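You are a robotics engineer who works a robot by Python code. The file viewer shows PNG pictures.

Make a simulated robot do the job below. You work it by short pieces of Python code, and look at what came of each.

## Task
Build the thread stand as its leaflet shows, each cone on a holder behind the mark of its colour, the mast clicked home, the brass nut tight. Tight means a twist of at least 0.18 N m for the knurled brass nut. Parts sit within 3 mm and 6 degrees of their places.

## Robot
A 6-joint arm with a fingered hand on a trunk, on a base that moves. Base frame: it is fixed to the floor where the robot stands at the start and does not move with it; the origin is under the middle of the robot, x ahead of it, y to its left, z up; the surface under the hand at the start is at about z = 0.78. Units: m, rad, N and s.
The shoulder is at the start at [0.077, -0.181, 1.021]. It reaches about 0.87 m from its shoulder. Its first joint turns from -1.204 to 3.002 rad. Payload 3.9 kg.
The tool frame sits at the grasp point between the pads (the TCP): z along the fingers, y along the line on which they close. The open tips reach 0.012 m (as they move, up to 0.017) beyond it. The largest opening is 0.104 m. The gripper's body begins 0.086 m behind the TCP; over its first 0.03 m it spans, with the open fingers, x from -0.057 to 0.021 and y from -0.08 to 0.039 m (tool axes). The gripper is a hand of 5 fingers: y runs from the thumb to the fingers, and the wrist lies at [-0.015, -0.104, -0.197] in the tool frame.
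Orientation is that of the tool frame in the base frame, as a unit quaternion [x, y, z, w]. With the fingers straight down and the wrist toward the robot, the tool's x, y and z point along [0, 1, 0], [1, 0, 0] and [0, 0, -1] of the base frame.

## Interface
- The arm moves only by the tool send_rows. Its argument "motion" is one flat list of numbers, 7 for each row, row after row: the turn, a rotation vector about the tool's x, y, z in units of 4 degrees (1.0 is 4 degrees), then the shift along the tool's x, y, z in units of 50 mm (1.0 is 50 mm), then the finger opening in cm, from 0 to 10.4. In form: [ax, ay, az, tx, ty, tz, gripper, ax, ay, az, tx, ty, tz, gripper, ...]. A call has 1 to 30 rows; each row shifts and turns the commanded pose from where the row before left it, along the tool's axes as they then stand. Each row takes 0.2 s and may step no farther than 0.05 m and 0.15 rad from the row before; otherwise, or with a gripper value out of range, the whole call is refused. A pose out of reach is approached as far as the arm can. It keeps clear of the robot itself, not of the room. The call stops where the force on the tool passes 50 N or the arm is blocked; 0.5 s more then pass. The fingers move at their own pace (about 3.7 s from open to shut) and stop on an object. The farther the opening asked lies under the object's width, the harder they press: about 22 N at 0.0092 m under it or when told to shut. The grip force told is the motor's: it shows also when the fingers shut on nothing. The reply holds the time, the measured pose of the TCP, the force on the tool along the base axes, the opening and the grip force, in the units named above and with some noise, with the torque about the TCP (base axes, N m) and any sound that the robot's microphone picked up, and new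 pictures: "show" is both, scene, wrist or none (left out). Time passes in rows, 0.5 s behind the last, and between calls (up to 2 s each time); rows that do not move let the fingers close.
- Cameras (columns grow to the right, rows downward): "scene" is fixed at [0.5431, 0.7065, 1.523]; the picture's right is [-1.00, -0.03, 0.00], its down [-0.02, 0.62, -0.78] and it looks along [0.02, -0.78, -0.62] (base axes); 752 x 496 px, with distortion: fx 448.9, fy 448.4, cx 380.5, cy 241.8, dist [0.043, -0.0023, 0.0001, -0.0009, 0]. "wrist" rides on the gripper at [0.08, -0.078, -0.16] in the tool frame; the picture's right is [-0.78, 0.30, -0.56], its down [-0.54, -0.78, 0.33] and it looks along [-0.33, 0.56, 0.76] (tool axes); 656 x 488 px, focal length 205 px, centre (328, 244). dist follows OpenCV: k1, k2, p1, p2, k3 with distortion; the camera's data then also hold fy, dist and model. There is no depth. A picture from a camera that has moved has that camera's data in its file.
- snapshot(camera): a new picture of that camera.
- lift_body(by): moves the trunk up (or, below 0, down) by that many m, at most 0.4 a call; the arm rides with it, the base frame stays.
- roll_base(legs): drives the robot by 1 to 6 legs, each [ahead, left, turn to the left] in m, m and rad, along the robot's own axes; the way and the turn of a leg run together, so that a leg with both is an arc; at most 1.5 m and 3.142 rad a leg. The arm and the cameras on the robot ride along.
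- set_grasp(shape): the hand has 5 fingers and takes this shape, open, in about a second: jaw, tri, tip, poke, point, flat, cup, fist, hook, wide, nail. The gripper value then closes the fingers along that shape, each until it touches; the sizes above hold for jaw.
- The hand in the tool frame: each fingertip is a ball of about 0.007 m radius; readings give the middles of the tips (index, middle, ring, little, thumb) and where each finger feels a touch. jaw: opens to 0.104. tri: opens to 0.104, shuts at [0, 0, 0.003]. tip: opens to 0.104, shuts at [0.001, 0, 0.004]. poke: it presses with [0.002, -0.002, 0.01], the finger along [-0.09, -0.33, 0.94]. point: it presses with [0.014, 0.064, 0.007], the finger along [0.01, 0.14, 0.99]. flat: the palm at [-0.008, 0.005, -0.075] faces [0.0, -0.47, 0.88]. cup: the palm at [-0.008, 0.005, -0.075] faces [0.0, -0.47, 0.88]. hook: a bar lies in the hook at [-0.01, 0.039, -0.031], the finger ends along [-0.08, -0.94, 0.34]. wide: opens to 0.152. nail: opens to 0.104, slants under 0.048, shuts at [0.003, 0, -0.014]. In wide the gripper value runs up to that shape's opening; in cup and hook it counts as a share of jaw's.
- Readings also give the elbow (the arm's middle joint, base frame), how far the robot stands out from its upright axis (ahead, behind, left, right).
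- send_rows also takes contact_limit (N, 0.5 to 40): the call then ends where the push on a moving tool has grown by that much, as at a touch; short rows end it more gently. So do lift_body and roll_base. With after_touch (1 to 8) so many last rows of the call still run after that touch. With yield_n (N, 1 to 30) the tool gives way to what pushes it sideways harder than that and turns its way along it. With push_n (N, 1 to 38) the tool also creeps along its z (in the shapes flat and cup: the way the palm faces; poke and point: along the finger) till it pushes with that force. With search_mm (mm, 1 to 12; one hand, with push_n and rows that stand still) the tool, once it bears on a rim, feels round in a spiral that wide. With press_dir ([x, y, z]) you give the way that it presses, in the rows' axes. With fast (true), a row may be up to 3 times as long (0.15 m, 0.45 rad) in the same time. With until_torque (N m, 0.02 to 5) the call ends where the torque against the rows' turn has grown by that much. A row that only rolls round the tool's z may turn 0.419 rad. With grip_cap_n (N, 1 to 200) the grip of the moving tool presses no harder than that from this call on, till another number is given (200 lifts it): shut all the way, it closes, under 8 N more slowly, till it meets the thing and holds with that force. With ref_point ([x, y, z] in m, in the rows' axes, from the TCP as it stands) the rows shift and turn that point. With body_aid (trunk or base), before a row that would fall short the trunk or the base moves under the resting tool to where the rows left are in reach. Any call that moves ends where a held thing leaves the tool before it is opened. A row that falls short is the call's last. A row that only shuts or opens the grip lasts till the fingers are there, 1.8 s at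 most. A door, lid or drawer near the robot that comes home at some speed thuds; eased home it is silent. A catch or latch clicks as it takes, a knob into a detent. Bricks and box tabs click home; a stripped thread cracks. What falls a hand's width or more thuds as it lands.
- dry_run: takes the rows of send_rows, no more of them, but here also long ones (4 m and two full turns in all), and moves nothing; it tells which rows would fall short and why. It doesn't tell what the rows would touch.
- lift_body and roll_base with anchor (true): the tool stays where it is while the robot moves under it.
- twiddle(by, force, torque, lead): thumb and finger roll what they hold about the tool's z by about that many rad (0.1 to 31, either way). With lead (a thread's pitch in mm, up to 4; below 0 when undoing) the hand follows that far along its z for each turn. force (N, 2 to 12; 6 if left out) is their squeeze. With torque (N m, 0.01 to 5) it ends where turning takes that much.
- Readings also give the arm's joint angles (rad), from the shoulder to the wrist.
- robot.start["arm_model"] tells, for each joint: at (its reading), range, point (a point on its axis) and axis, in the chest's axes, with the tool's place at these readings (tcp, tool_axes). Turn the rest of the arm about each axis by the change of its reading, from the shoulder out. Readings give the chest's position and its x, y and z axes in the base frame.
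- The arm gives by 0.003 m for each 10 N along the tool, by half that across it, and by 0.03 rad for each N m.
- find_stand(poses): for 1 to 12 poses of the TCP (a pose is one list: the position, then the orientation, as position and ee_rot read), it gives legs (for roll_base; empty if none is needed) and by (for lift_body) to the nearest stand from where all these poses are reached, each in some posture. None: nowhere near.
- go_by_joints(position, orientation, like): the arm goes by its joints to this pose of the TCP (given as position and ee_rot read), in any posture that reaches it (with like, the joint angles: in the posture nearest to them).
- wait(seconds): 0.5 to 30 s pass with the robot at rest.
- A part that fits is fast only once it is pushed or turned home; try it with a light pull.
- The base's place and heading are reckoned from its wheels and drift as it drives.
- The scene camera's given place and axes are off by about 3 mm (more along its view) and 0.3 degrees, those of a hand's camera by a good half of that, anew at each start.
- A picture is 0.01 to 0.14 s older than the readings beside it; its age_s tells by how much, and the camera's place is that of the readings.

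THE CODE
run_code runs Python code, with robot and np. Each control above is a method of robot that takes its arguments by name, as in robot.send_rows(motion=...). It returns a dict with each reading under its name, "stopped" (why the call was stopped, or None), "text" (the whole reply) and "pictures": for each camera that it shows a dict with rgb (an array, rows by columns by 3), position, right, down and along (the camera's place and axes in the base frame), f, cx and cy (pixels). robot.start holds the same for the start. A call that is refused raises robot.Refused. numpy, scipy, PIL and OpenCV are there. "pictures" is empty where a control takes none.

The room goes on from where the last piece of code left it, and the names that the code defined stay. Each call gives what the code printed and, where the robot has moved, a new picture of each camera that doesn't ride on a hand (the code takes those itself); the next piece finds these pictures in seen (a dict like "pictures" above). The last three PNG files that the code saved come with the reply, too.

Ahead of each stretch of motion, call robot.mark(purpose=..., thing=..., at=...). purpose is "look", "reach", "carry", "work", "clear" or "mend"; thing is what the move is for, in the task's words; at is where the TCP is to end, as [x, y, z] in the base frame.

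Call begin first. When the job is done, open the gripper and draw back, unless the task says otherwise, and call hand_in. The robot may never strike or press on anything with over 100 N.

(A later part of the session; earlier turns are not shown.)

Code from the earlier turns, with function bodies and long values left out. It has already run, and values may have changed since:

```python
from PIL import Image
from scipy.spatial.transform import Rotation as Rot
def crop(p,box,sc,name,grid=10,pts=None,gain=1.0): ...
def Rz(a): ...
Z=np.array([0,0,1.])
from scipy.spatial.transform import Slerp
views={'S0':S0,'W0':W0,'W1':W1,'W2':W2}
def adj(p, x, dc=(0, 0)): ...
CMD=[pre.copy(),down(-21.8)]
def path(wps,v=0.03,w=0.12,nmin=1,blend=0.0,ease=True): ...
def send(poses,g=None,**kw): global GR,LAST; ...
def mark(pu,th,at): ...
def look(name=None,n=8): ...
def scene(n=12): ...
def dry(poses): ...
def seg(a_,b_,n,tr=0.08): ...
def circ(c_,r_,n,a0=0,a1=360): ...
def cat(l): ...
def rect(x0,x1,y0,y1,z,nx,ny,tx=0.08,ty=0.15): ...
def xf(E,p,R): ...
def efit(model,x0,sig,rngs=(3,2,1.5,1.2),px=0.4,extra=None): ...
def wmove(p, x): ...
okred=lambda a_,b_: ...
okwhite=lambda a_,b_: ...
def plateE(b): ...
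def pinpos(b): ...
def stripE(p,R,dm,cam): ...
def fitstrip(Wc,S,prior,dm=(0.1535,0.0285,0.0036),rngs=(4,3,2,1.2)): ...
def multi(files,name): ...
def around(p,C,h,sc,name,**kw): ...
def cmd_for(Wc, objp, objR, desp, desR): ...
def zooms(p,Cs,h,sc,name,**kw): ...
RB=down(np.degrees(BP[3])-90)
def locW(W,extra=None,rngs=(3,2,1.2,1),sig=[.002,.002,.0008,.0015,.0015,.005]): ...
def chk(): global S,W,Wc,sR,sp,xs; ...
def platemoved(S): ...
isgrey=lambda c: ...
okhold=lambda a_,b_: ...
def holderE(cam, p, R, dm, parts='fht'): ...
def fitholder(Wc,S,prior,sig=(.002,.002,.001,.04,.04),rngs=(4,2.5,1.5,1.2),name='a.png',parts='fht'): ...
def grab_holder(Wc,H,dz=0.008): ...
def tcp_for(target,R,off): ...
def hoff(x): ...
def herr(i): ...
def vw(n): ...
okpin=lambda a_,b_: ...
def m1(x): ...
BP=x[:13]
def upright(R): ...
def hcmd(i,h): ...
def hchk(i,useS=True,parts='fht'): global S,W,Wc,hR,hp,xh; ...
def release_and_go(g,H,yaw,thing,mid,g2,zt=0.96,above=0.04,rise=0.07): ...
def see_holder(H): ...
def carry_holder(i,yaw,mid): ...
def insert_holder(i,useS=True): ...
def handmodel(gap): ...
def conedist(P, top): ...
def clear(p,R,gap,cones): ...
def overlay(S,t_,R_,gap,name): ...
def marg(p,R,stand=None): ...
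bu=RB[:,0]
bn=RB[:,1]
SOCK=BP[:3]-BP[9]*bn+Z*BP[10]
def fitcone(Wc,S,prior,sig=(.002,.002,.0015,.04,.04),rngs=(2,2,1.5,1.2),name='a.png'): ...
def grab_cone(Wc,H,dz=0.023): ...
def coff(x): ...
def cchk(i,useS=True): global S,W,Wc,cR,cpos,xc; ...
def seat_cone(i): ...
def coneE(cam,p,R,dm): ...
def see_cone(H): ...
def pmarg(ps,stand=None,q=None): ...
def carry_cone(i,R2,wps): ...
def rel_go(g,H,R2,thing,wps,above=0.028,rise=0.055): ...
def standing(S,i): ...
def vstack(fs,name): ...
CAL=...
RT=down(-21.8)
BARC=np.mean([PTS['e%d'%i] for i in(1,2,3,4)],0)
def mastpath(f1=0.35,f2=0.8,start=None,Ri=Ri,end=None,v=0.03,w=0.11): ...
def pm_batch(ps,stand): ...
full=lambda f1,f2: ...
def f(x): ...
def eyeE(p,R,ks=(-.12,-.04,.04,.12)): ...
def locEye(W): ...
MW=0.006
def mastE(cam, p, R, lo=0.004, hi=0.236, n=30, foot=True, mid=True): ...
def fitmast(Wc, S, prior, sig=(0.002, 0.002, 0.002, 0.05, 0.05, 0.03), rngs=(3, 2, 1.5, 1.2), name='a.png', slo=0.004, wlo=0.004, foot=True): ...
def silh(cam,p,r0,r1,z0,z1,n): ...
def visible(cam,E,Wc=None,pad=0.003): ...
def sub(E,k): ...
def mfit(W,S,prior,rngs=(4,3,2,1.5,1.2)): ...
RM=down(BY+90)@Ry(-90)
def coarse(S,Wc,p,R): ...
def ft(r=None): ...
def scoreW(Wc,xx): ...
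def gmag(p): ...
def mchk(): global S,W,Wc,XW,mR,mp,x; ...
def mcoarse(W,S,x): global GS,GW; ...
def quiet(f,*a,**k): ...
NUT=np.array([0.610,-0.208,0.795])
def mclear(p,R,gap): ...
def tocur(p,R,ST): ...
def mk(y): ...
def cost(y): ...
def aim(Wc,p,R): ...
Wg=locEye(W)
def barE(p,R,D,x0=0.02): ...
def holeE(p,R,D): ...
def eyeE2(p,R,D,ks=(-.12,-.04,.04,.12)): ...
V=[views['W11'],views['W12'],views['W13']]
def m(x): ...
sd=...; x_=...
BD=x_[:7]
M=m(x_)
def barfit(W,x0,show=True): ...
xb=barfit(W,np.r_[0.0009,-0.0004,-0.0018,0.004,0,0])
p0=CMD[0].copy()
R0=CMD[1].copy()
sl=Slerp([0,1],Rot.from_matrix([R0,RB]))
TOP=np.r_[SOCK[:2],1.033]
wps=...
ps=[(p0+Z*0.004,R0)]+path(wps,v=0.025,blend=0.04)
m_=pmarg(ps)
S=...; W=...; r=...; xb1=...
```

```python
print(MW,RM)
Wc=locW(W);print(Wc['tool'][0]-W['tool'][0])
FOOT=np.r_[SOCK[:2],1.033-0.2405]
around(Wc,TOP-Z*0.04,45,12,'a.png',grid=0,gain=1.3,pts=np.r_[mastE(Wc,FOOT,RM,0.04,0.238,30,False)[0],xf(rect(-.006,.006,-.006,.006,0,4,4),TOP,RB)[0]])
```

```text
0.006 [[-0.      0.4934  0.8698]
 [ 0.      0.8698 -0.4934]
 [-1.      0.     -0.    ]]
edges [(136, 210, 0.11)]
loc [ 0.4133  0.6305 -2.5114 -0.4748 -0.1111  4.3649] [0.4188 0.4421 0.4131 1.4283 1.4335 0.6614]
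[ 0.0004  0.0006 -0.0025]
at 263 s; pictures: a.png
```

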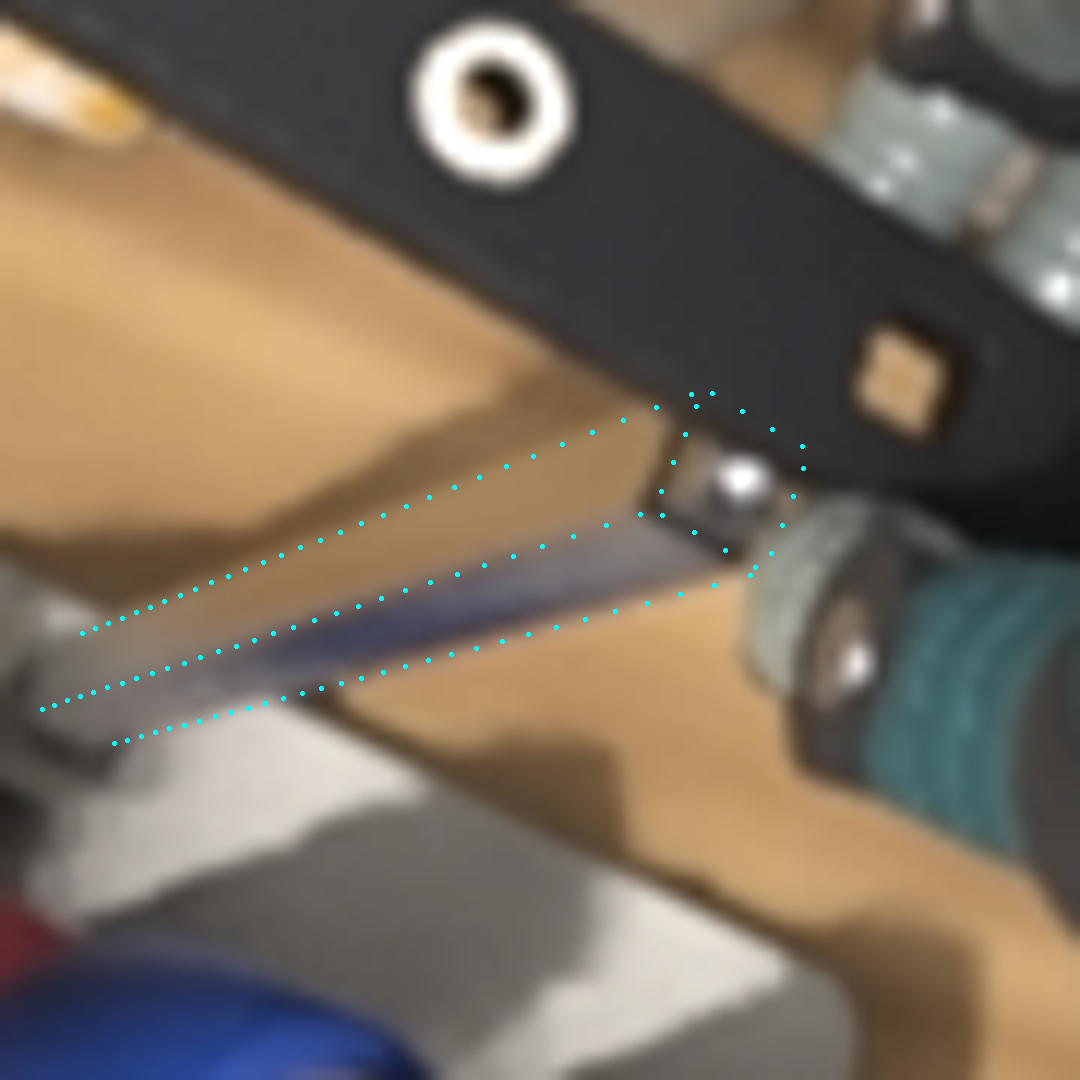

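```python
def shoulderE(p,R): return xf(cat([seg((.0058,-.004,0),(.0058,.002,0),6,0),seg((-.003,-.0058,0),(.004,-.0058,0),6,0)]),p,R)
def barS(p,R): return xf(cat([seg((0.025,BD[0],BD[1]),(.135,BD[0],BD[1]),30,0),seg((0.02,-BD[0],BD[2]),(.135,-BD[0],BD[2]),30,0),seg((-0.05,-BD[0],BD[2]),(-.09,-BD[0],BD[2]),10,0),seg((BD[3],-.009,BD[2]),(BD[3],.009,BD[2]),8,0)]),p,R)
XT=np.r_[0.0004,0.0006,-0.0025,0,0,0.004, xb1, 0,0,-0.001,0,0,0]
def topfit(W,S,x0,hi=0.232,sh=True,rngs=(1.5,1.2,1,1)):
    def un(x):
        Wc=wmove(W,x[:6]);t_,R_=Wc['tool'];D=Rot.from_rotvec(x[15:18]).as_matrix()
        return Wc,t_+R_@x[6:9],R_@Rot.from_rotvec(x[9:12]).as_matrix(),TOP+x[12:15],D
    def m(x):
        Wc,bp,bR,tp,D=un(x);ft_=tp-D@Z*0.2405
        o=[(Wc,plateE(BP),okwhite),(Wc,eyeE2(bp,bR,BD,(.04,.12)),None),(Wc,barE(bp,bR,BD),None),(Wc,holeE(bp,bR,BD),None),(Wc,mastE(Wc,ft_,D@RM,0.06,hi,30,False),None,'rgb'),
           (S,eyeE2(bp,bR,BD,(.04,.12)),None),(S,barS(bp,bR),None),(S,mastE(S,ft_,D@RM,0.06,0.228,40,False),None,'rgb')]
        if sh:o.append((Wc,shoulderE(tp,D@RB),None))
        return o
    x,sd=efit(m,x0,[.002,.002,.002,.002,.002,.005]+[.0005,.0005,.0005,.02,.02,.02]+[.001,.001,.001,.003,.003,.01],rngs);print(x*1000,sd[12:]*1000)
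    Wc,bp,bR,tp,D=un(x);M=m(x)
    around(Wc,TOP-Z*0.01,35,12,'/tmp/t0.bmp',grid=0,gain=1.3,pts=np.concatenate([k[1][0] for k in M if k[0] is not S]));around(S,TOP+bu*0.01,35,12,'/tmp/t1.bmp',grid=0,gain=1.3,pts=np.concatenate([k[1][0] for k in M if k[0] is S]));multi(['/tmp/t0.bmp','/tmp/t1.bmp'],'a.png')
    print('bar bottom - shoulder (u,n,-z)',(bp+bR[:,2]*0.0085-tp)@RB*1000,'turn',Rot.from_matrix((D@RB).T@bR).as_rotvec()*1000)
    return x,Wc,bp,bR,tp,D
XT,Wc,bp,bR,mt,mD=topfit(W,S,XT);WT0,ST0=W,S
```

```text
edges [(136, 210, 0.1), (55, 56, 0.22), (76, 78, 0.1), (10, 10, 0.1), (85, 90, 0.1), (34, 56, 0.34), (16, 78, 0.47), (117, 120, 0.09), (12, 12, 0.11)]
[-0.4151 -0.7136 -3.0716  3.3645 -2.4936  4.3238  0.5868 -0.4038 -1.7181 -5.1962 12.3295  5.413  -0.6337  0.5768 -1.3614  0.7157 -2.474   7.3328] [0.1852 0.4312 0.8096 2.7472 1.1927 7.3716]
bar bottom - shoulder (u,n,-z) [  2.5707   1.2391 -30.6258] turn [-0.8327 13.9355 10.2196]
at 263 s; pictures: a.png
```

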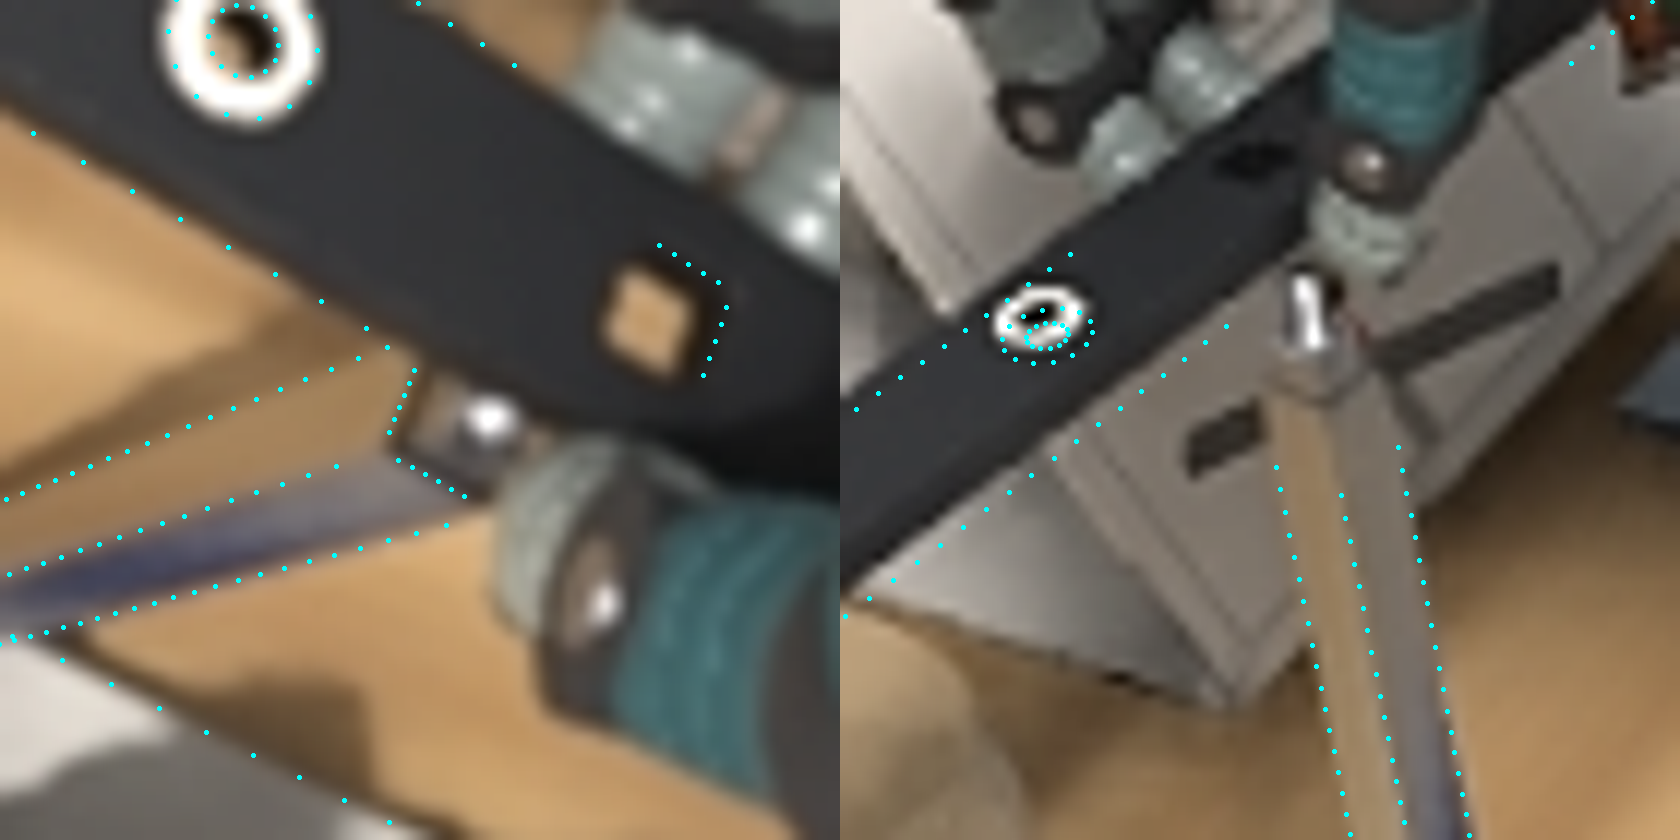

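```python
def topfit(W,S,x0,hi=0.232,sh=True,rngs=(1.5,1.2,1,1),plate=False,tsig=[.0003,.0003,.001,.003,.003,.01]):
    def un(x):
        Wc=wmove(W,x[:6]);t_,R_=Wc['tool'];D=Rot.from_rotvec(x[15:18]).as_matrix()
        return Wc,t_+R_@x[6:9],R_@Rot.from_rotvec(x[9:12]).as_matrix(),TOP+x[12:15],D
    def m(x):
        Wc,bp,bR,tp,D=un(x);ft_=tp-D@Z*0.2405
        o=[(Wc,eyeE2(bp,bR,BD,(.04,.12)),None),(Wc,barE(bp,bR,BD),None),(Wc,holeE(bp,bR,BD),None),(Wc,mastE(Wc,ft_,D@RM,0.06,hi,30,False),None,'rgb'),
           (S,eyeE2(bp,bR,BD,(.04,.12)),None),(S,barS(bp,bR),None),(S,mastE(S,ft_,D@RM,0.06,min(0.228,hi+0.02),40,False),None,'rgb')]
        if sh:o.append((Wc,shoulderE(tp,D@RB),None))
        if plate:o.append((Wc,plateE(BP),okwhite))
        return o
    x,sd=efit(m,x0,[.003,.003,.003,.002,.002,.005]+[.0005,.0005,.0005,.02,.02,.02]+tsig,rngs);print(x*1000,sd*1000)
    Wc,bp,bR,tp,D=un(x);M=m(x)
    around(Wc,TOP-Z*0.01,35,12,'/tmp/t0.bmp',grid=0,gain=1.3,pts=np.concatenate([k[1][0] for k in M if k[0] is not S]));around(S,TOP+bu*0.01,35,12,'/tmp/t1.bmp',grid=0,gain=1.3,pts=np.concatenate([k[1][0] for k in M if k[0] is S]+[shoulderE(tp,D@RB)[0]]));multi(['/tmp/t0.bmp','/tmp/t1.bmp'],'a.png')
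    print('bar bottom - shoulder (u,n,-z)',(bp+bR[:,2]*0.0085-tp)@RB*1000,'turn',Rot.from_matrix((D@RB).T@bR).as_rotvec()*1000)
    return x,Wc,bp,bR,tp,D
X0=np.r_[0.000,-0.001,-0.0005,0,0,0.004, xb1, -0.0005,0,0.0,0,0,0]
topfit(W,S,X0,plate=True)
XT,Wc,bp,bR,mt,mD=topfit(W,S,X0)
```

```text
edges [(55, 56, 0.2), (76, 78, 0.1), (10, 10, 0.1), (84, 90, 0.1), (56, 56, 0.1), (78, 78, 0.1), (117, 120, 0.1), (12, 12, 0.05), (134, 210, 0.11)]
[ -0.1162  -0.2704   0.8086  -0.7025  -0.6565   4.2267   0.7386  -0.564   -1.995  -13.3074   6.594    8.2621  -0.2944  -0.0306   0.6345   1.1103
  -1.0721   6.9484] [0.1623 0.3387 0.3372 1.1941 0.709  0.6482 0.0745 0.1485 0.2306 8.4805 2.644  1.673  0.1261 0.246  0.5895 2.726  1.1724 7.3938]
bar bottom - shoulder (u,n,-z) [  3.5373   0.5977 -32.7841] turn [-10.7546   4.0852  12.7451]
edges [(55, 56, 0.2), (76, 78, 0.1), (10, 10, 0.09), (84, 90, 0.1), (56, 56, 0.1), (78, 78, 0.1), (117, 120, 0.1), (12, 12, 0.05)]
[ -0.2629   0.021    1.065   -0.7734  -0.6944   3.7524   0.7346  -0.5538  -1.988  -13.8303   6.719    8.0416  -0.3634   0.0382   0.4655   1.5365
  -0.988    6.7705] [0.246  0.6193 0.5768 1.7782 1.1868 2.1573 0.0791 0.1518 0.2567 8.5104 3.0156 1.7359 0.1417 0.2701 0.7035 2.7859 1.2767 7.4231]
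bar bottom - shoulder (u,n,-z) [  3.6895   0.4357 -33.2026] turn [-11.6312   3.8364  12.8174]
at 263 s; pictures: a.png
```

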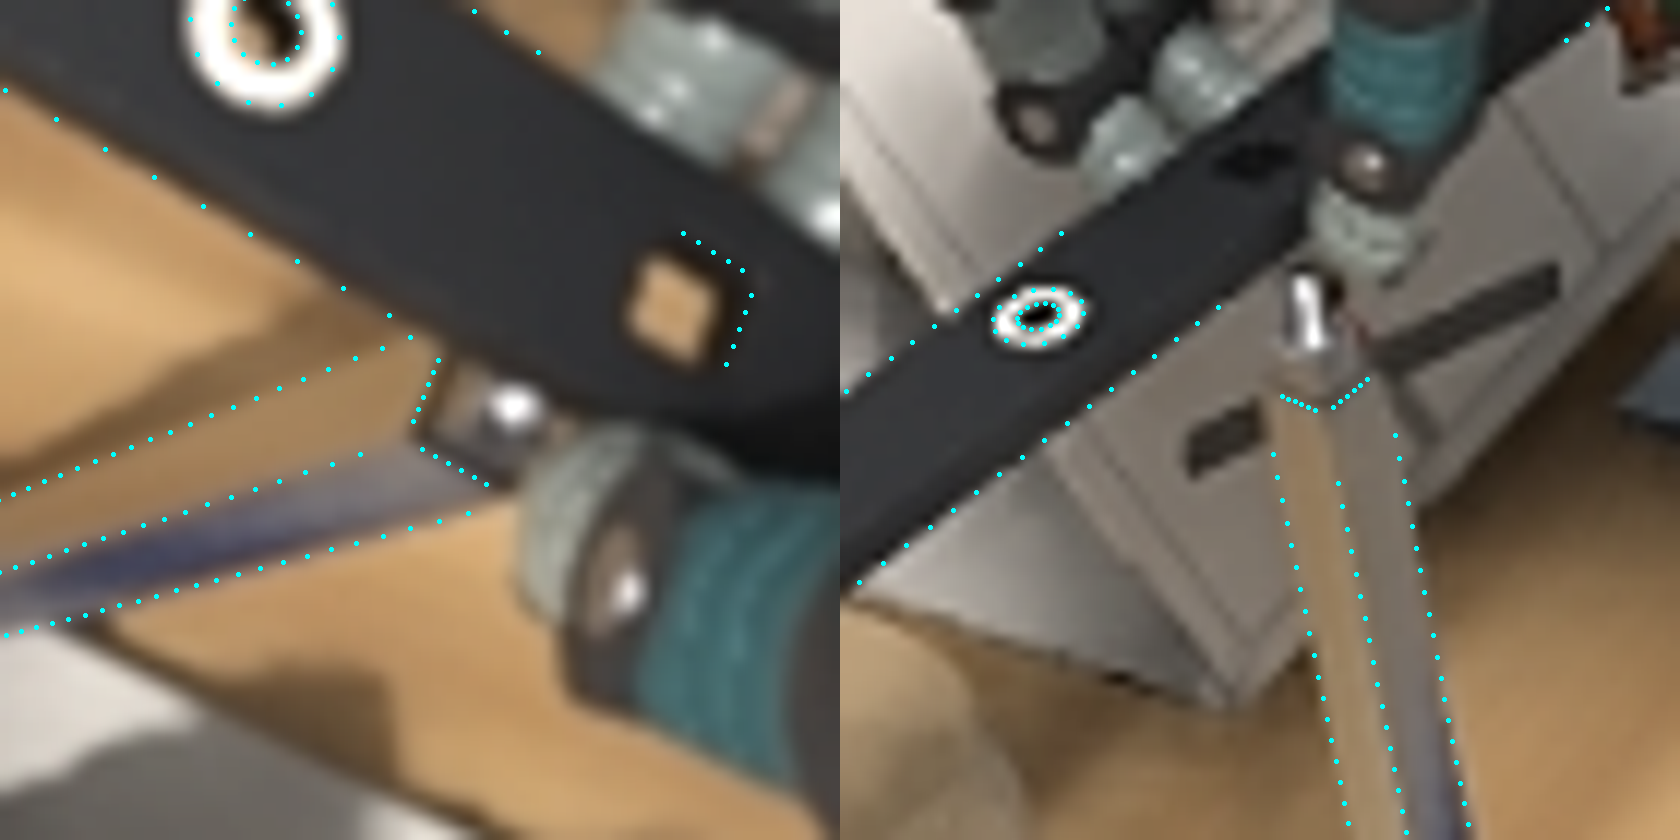

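```python
MT=TOP+np.array([-0.0003,0,0.0005]);RBt=Rz(0.15)@RB
def bargo(h,n=4,**kw):
    global W,S,XT,Wc,bp,bR,mt,mD
    bb=bp+bR[:,2]*0.0085;Rm=bR@Rot.from_rotvec([-0.7*XT[9],0,0]).as_matrix()
    tp,tR=cmd_for(Wc,bb,Rm,mt+Z*h,RBt);mark('carry','guide bar',tp)
    r=send(path([(tp,tR)],v=0.004,nmin=n),**kw);return r
def barchk(hi=0.21,sh=False):
    global W,S,XT,Wc,bp,bR,mt,mD
    W=look();S=scene();XT,Wc,bp,bR,mt,mD=topfit(W,S,np.r_[-0.0001,-0.0003,0.0008,0,0,0.004,XT[6:12],MT-TOP,0,0,0.003],hi=hi,sh=sh,plate=True,tsig=[.0003,.0003,.0003,.002,.002,.005])
r=bargo(0.021);barchk()
```

```text
t 264.3 pos [0.7431 0.1359 1.0609] err mm [ 0.8  1.7 -1.9] mrad [-0.7 -0.4 -0.2] {'stopped': None, 'force': [0.7, 0.6, -0.5], 'moment': [0.03, -0.02, -0.01], 'finger_gap': 0.018, 'finger_force': 9.6, 'touch': [[0.0097, 0.0098, 0.0041], [-0.0096, 0.0103, 0.0045], None, None, [-0.0007, -0.0111, 0.0029]], 'joint angles': [1.164, -0.234, 0.0, 0.637, -0.511, -1.302, 0.695], "joints allow a turn about the tool's z of": [0.175, -1.222]}
cam-tool minus cmd [ 1.1  1.  -3.1] [-2.5 -0.5 -0.5]
edges [(56, 56, 0.2), (78, 78, 0.1), (10, 10, 0.09), (89, 90, 0.11), (56, 56, 0.1), (74, 78, 0.1), (118, 120, 0.1), (130, 210, 0.1)]
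[  0.7202  -0.2165   0.2805   0.5888   0.3345   3.5258   0.7444  -0.6114  -2.13   -12.1928   5.9822   8.6151  -0.2734  -0.0353   0.5      0.4087
  -1.1116   5.0853] [0.1635 0.3395 0.347  1.2599 0.7362 0.6411 0.0747 0.1479 0.235  8.5112 2.7382 1.667  0.1337 0.2729 0.3    1.883  1.0256 4.544 ]
bar bottom - shoulder (u,n,-z) [ -1.2105   0.4639 -20.0958] turn [-10.4746  -2.2468   2.0239]
at 264 s; pictures: scene, a.png
```

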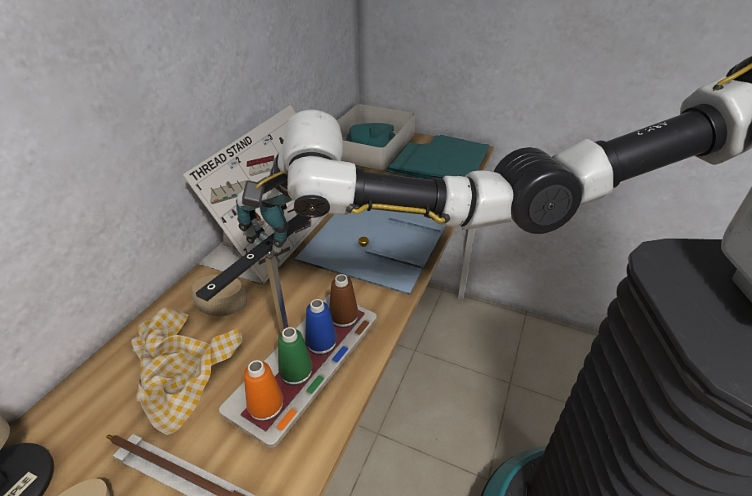

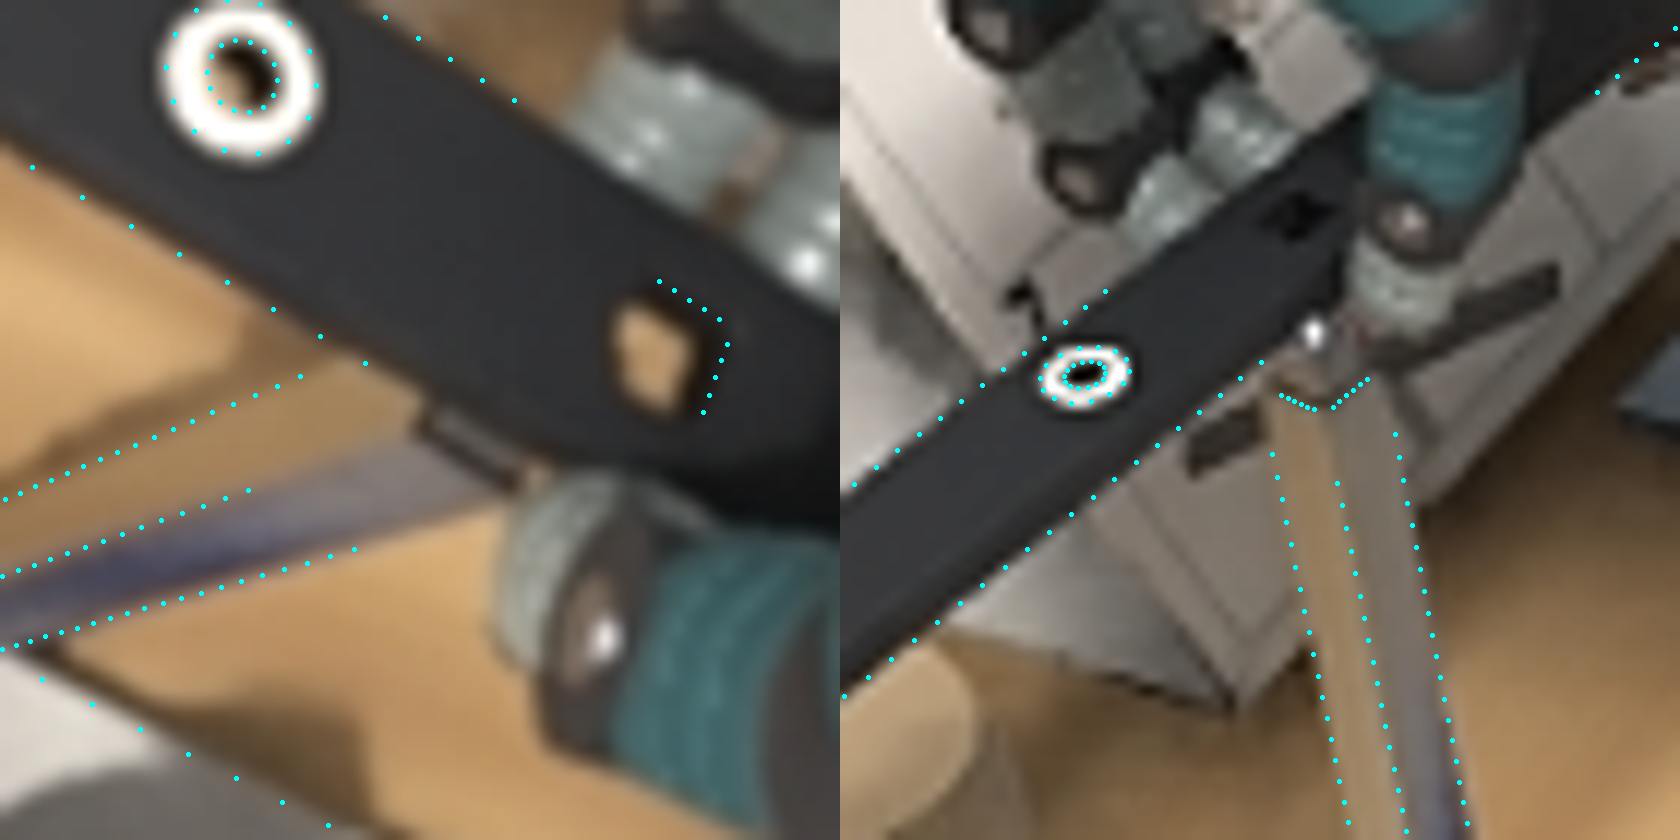

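```python
bb=bp+bR[:,2]*0.0085;e=mt-bb;e[2]=0;p0=CMD[0].copy();R0=CMD[1].copy()
ps=[(p0+e*0.85*min(1,k/1.5)-Z*0.0018*k+Z*0.001,R0) for k in range(1,7)]
mark('carry','guide bar',ps[-1][0])
r=send(ps,contact_limit=3);barchk(0.20)
```

```text
t 265.9 pos [0.7452 0.138  1.0507] err mm [ 2.7  2.8 -2.3] mrad [-0.7 -0.4 -0.2] {'stopped': None, 'force': [0.7, -0.6, -0.7], 'moment': [0.01, -0.02, 0.02], 'finger_gap': 0.0158, 'finger_force': 9.9, 'touch': [[0.0086, 0.0105, 0.0036], [-0.0091, 0.0088, 0.0041], None, None, [0.0012, -0.0112, 0.003]], 'joint angles': [1.159, -0.234, 0.0, 0.616, -0.517, -1.278, 0.709], "joints allow a turn about the tool's z of": [0.175, -1.047]}
cam-tool minus cmd [ 2.7  1.8 -2.9] [-3.1 -0.   1.4]
edges [(55, 56, 0.2), (78, 78, 0.1), (7, 10, 0.11), (87, 90, 0.1), (56, 56, 0.1), (76, 78, 0.1), (120, 120, 0.1), (131, 210, 0.1)]
[ -0.1048  -0.7302  -0.1571   1.5011  -0.4238   2.0957   1.1225  -0.8237  -1.7031 -33.5696 -33.6346  35.206   -0.2765  -0.0549   0.5      0.3261
  -1.4668   6.2145] [0.1619 0.3371 0.3556 1.3239 0.74   0.611  0.0868 0.1677 0.2702 9.1111 2.9196 1.7639 0.1361 0.2726 0.3    1.8809 1.03   4.5437]
bar bottom - shoulder (u,n,-z) [ 0.6022  0.5878 -9.6922] turn [-31.8473 -41.4949  29.1457]
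at 266 s; pictures: scene, a.png
```

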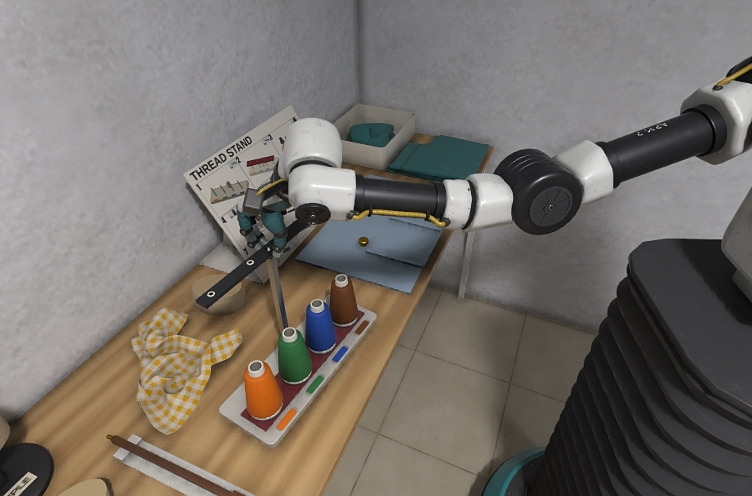

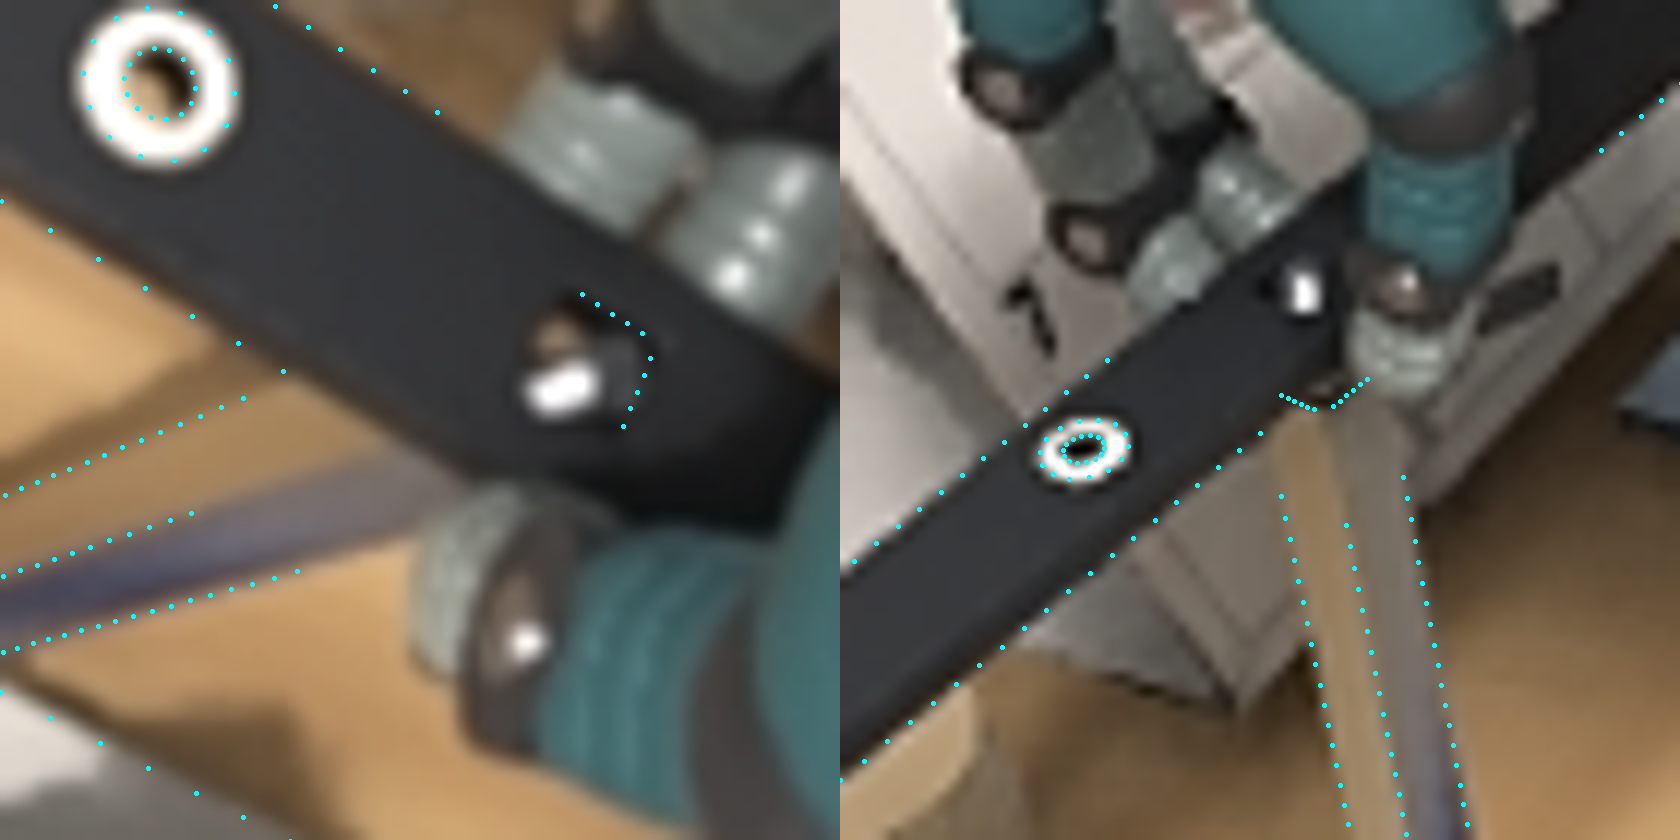

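```python
bb=bp+bR[:,2]*0.0085;Rm=bR@Rot.from_rotvec([0.012,0,0]).as_matrix()
tp,tR=cmd_for(Wc,bb,Rm,mt+Z*0.0092,RBt);ps=path([(tp,tR)],v=0.004,nmin=5);print(pmarg(ps),dry(ps))
assert dry(ps)=='ok'
mark('carry','guide bar',tp);r=send(ps,contact_limit=4);barchk(0.20);print(r['fingertips'])
```

```text
(array([27, 28, 28, 29, 29]), np.float64(0.02), array([ 1.1385, -0.2116,  0.6735, -0.4364, -1.2863,  0.6597])) ok
t 267.2 pos [0.7419 0.1355 1.0503] err mm [ 0.2  0.8 -2.2] mrad [-8.1  7.3  1.9] {'stopped': None, 'force': [-0.1, -0.6, 0.3], 'moment': [0.0, 0.0, 0.02], 'finger_gap': 0.017, 'finger_force': 10.4, 'touch': [[0.0085, 0.0095, 0.0039], [-0.0086, 0.0102, 0.0039], None, None, [-0.0003, -0.0118, 0.0027]], 'joint angles': [1.141, -0.22, 0.0, 0.67, -0.45, -1.295, 0.661], "joints allow a turn about the tool's z of": [0.349, -1.047]}
cam-tool minus cmd [ 1.5  1.6 -3.1] [-5.2  5.8  1.8]
edges [(55, 56, 0.2), (77, 78, 0.1), (6, 10, 0.35), (75, 90, 0.1), (56, 56, 0.1), (76, 78, 0.1), (120, 120, 0.1), (131, 210, 0.1)]
[ -0.135   -0.9506   0.399    0.5707  -0.243    2.8236   0.7412  -0.819   -1.9554 -13.8941 -27.7649  13.1261  -0.3251  -0.0297   0.5      0.6223
  -1.6212   5.1904] [0.1669 0.3361 0.3657 1.3242 0.7558 0.6424 0.0813 0.1642 0.2713 8.6942 2.8159 1.7318 0.1385 0.2778 0.3    1.8785 1.0815 4.5772]
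bar bottom - shoulder (u,n,-z) [-1.4449 -0.9922 -9.7551] turn [ 12.2754  -1.1244 -20.9135]
[[0.008, 0.0148, 0.0042], [-0.0091, 0.0139, 0.0035], [-0.0249, -0.004, -0.0654], [-0.0366, -0.0058, -0.0701], [0.0004, -0.0184, 0.0034]]
at 267 s; pictures: scene, a.png
```

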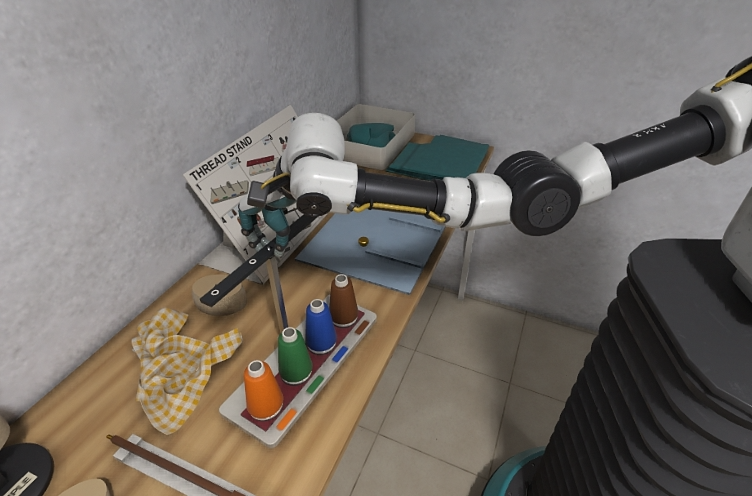

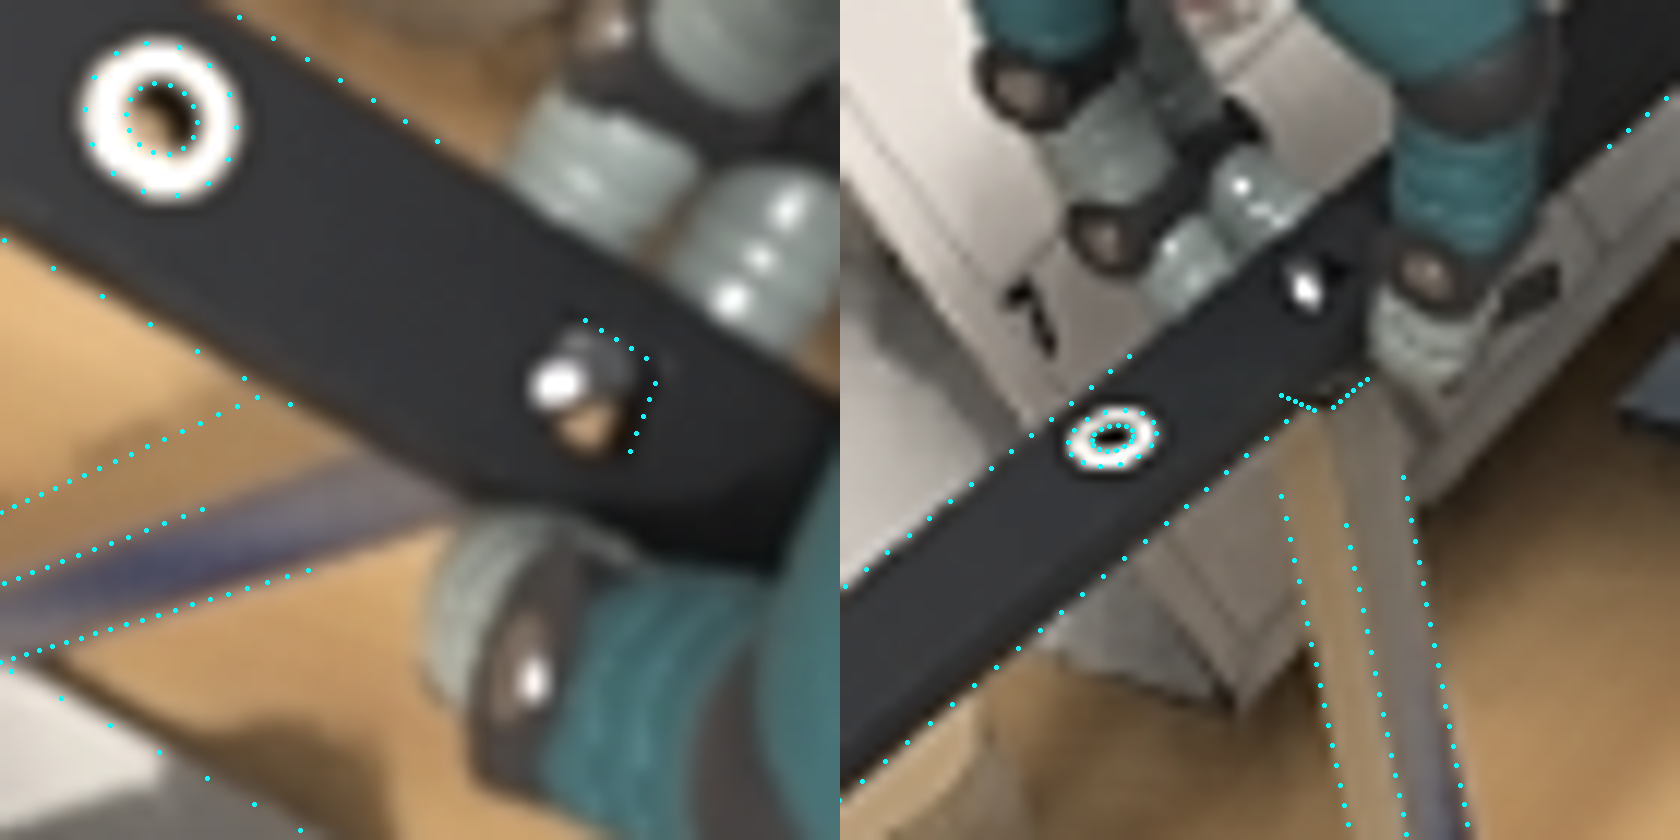

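```python
p0=CMD[0].copy();R0=CMD[1].copy();e=bu*0.0007+bn*0.0005;R1=R0@Rot.from_rotvec([-0.010,0,0.014]).as_matrix()
ps=[(p0+e,R1)]+[(p0+e-Z*0.0013*k,R1) for k in range(1,11)]
mark('carry','guide bar',ps[-1][0])
r=send(ps,contact_limit=4);barchk(0.195);print(r['fingertips'])
```

```text
t 270.2 pos [0.7448 0.1358 1.0399] err mm [0. 0. 0.] mrad [0. 0. 0.] {'stopped': "stopped in row 11: the force on the tool changed by as much as was asked; the commanded pose now lies on the row's line, as far along as the tool got", 'force': [1.0, -0.4, 0.0], 'moment': [-0.02, 0.01, -0.03], 'finger_gap': 0.0191, 'finger_force': 9.6, 'touch': [[0.0094, 0.0089, 0.0051], [-0.0096, 0.0099, 0.0043], None, None, [-0.0003, -0.0123, 0.0022]], 'joint angles': [1.127, -0.222, 0.0, 0.658, -0.466, -1.267, 0.693], "joints allow a turn about the tool's z of": [0.349, -1.047], 'stopped in row 11': "the force on the tool changed by as much as was asked; the commanded pose now lies on the row's line, as far along as the tool got"}
cam-tool minus cmd [-0.8 -0.9  0.8] [-1.8 -1.4  1.4]
edges [(55, 56, 0.21), (77, 78, 0.1), (6, 10, 0.56), (81, 90, 0.1), (56, 56, 0.19), (77, 78, 0.09), (119, 120, 0.1), (133, 210, 0.1)]
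[  0.4099   0.6609  -1.1302   1.6188  -0.3136   3.1818   0.7208  -0.8576  -2.2738 -24.7424   8.4742 -11.904   -0.3199  -0.0459   0.5      0.6164
  -1.2717   3.988 ] [0.1616 0.3228 0.3635 1.3218 0.7732 0.6374 0.0722 0.1657 0.2744 8.8803 2.8318 1.7143 0.1413 0.276  0.3    1.8822 1.1052 4.5559]
bar bottom - shoulder (u,n,-z) [-0.2312  0.1494  0.1055] turn [ -8.0331  41.7193 -29.3911]
[[0.0091, 0.0137, 0.0042], [-0.0088, 0.0145, 0.0036], [-0.0249, -0.004, -0.0654], [-0.0366, -0.0058, -0.0701], [0.0003, -0.019, 0.0019]]
at 270 s; pictures: scene, a.png
```

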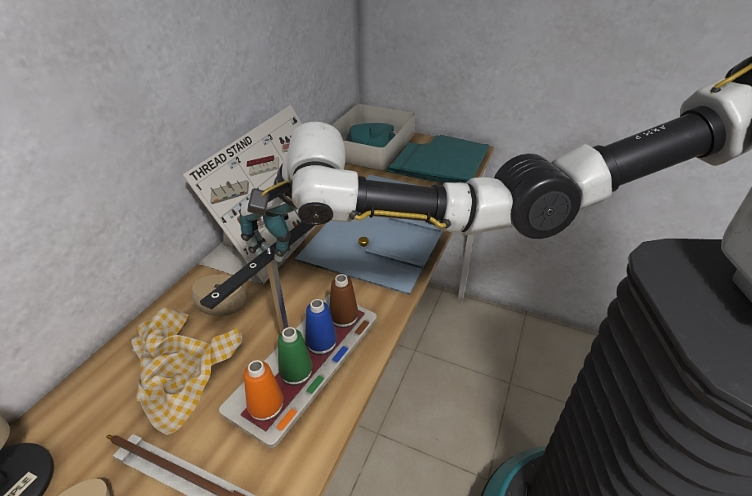

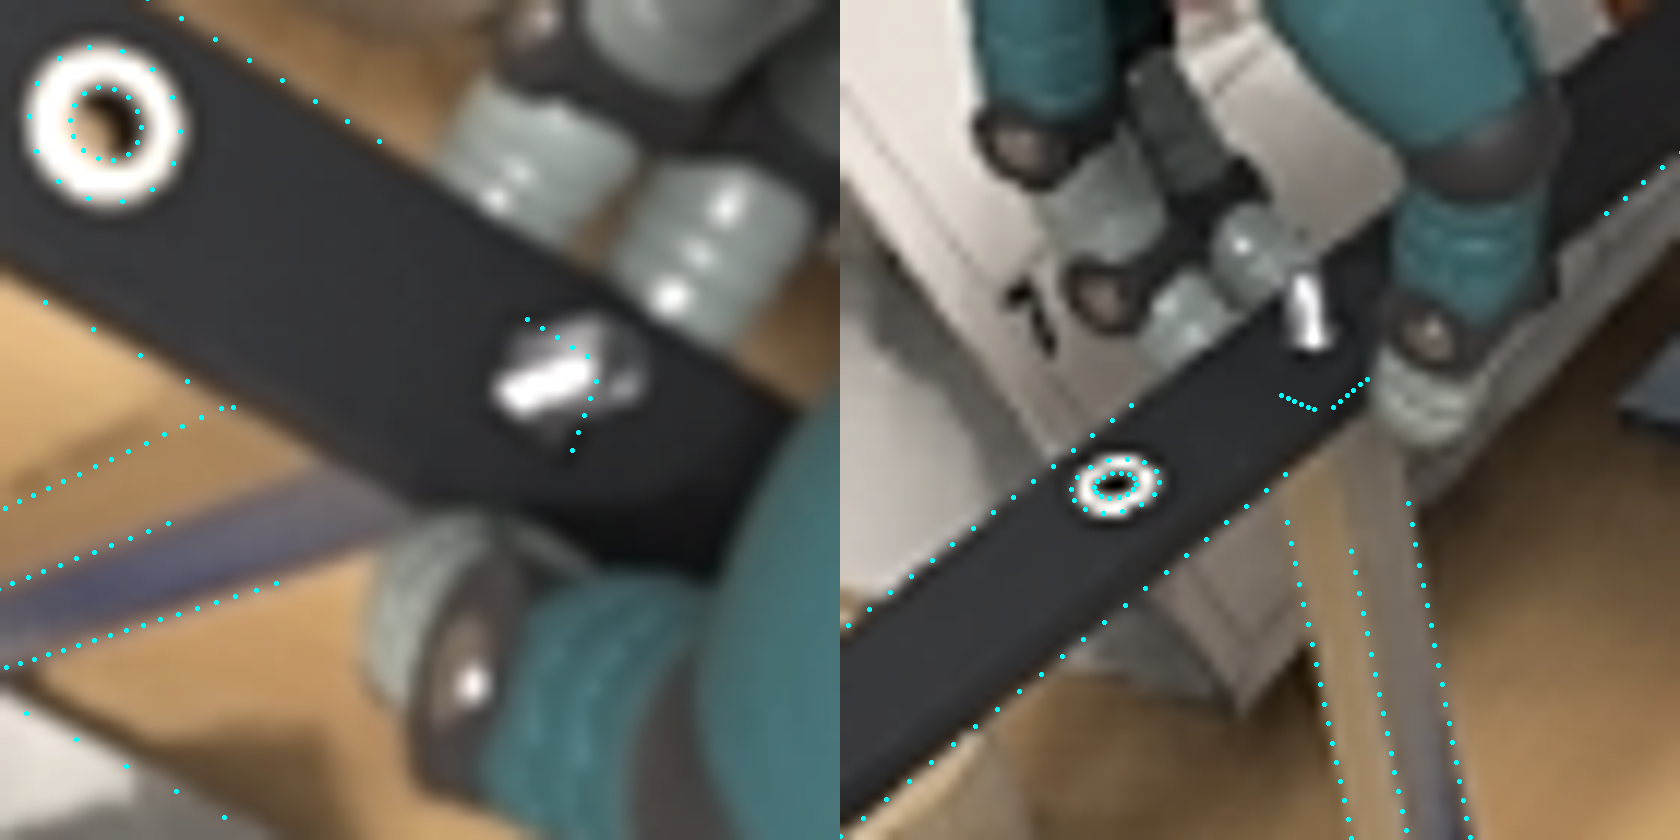

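```python
p0=CMD[0].copy();R0=CMD[1].copy();R1=R0@Rot.from_rotvec([0,-0.030,0.022]).as_matrix()
mark('work','guide bar',p0)
r=send(path([(p0+Z*0.0005,R1)],nmin=3));barchk(0.195)
```

```text
t 271.5 pos [0.745  0.1363 1.0402] err mm [ 0.2  0.5 -0.2] mrad [-3.4  0.1  5.6] {'stopped': None, 'force': [0.2, -0.9, -0.8], 'moment': [-0.03, -0.01, 0.0], 'finger_gap': 0.0191, 'finger_force': 10.0, 'touch': [[0.0086, 0.0101, 0.0027], [-0.0092, 0.0104, 0.0038], None, None, [0.0003, -0.0122, 0.0019]], 'joint angles': [1.155, -0.229, 0.0, 0.595, -0.504, -1.264, 0.726], "joints allow a turn about the tool's z of": [0.175, -1.222]}
cam-tool minus cmd [ 0.1  1.  -2.1] [-2.1 -1.   5.2]
edges [(56, 56, 0.2), (77, 78, 0.1), (8, 10, 0.45), (88, 90, 0.1), (55, 56, 0.1), (78, 78, 0.09), (119, 120, 0.1), (129, 210, 0.1)]
[ -0.4136  -0.6426   1.3237   0.8813  -1.1462   1.6577   0.6665  -0.7773  -2.2794 -20.1003  13.6958 -14.5234  -0.2432  -0.014    0.5001   0.4323
  -1.0571   4.8901] [0.1547 0.3205 0.3498 1.3042 0.7535 0.6142 0.0723 0.1576 0.2569 8.4876 2.7856 1.6971 0.1382 0.2714 0.3    1.8747 1.0428 4.5339]
bar bottom - shoulder (u,n,-z) [0.0586 0.0007 0.0372] turn [ -4.2323  16.0628 -12.0267]
at 272 s; pictures: scene, a.png
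```

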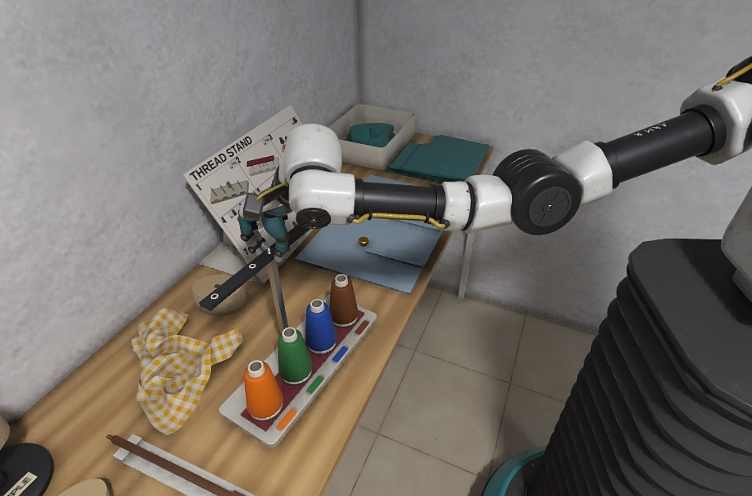

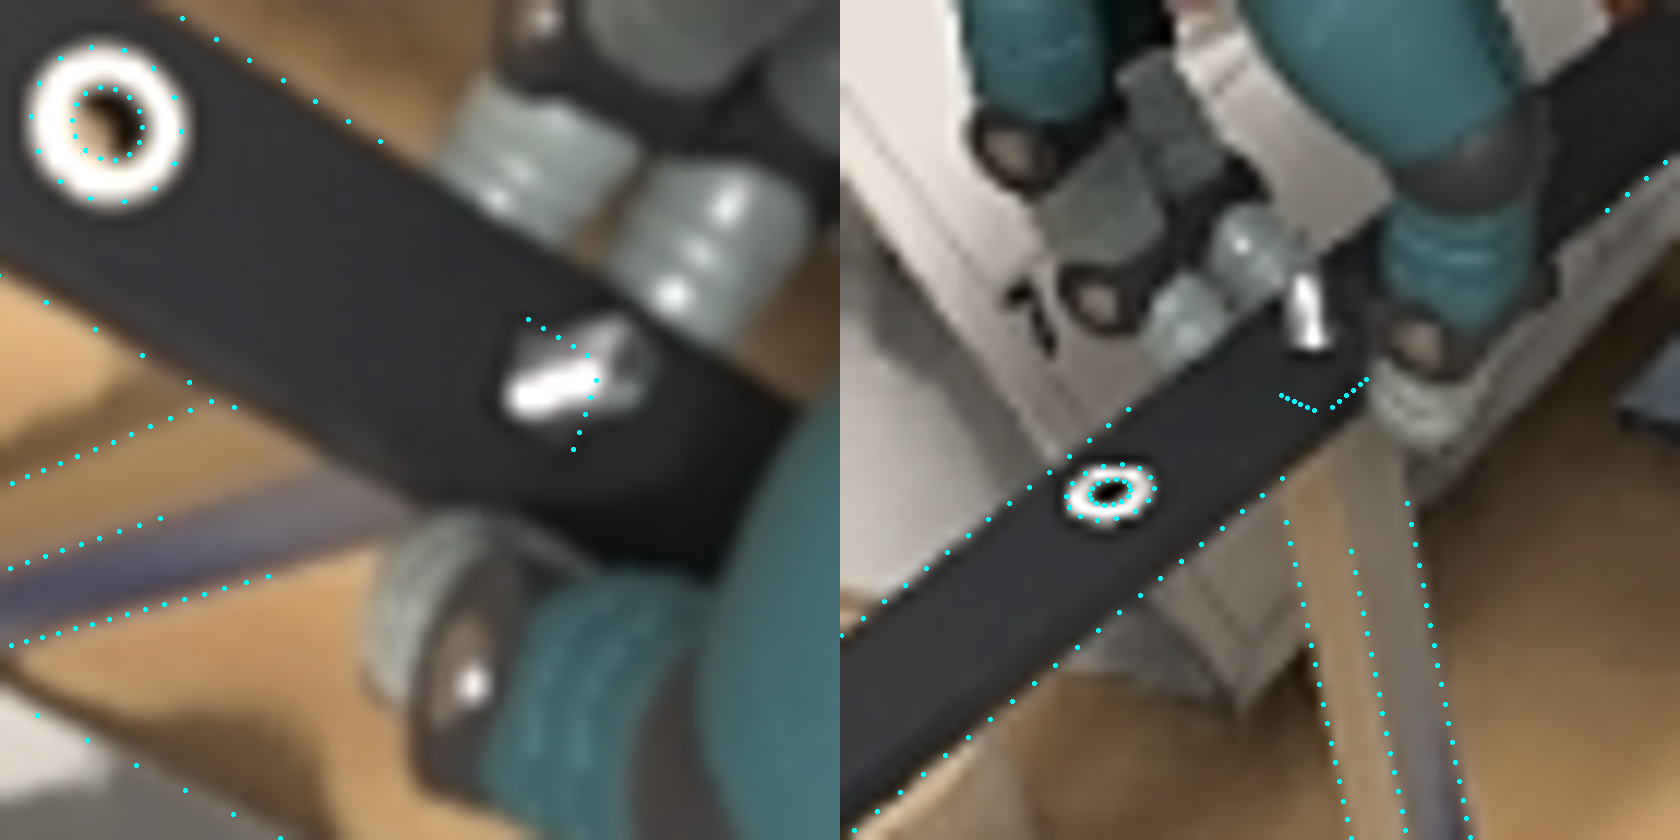

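```python
V=[views['W11'],views['W12'],views['W13'],S]
for i,v in enumerate(V): around(v,NUT,18,20,'/tmp/t%d.bmp'%i,grid=0,gain=1.5)
multi(['/tmp/t0.bmp','/tmp/t1.bmp'],'a.png');multi(['/tmp/t2.bmp','/tmp/t3.bmp'],'b.png')
for i,k in enumerate(['W3','W8']): around(adj(views[k],CAL[:6],CAL[12:14]),NUT,18,20,'/tmp/t%d.bmp'%i,grid=0,gain=1.5)
multi(['/tmp/t0.bmp','/tmp/t1.bmp'],'c.png')
```

```text
at 272 s; pictures: a.png, b.png, c.png
```

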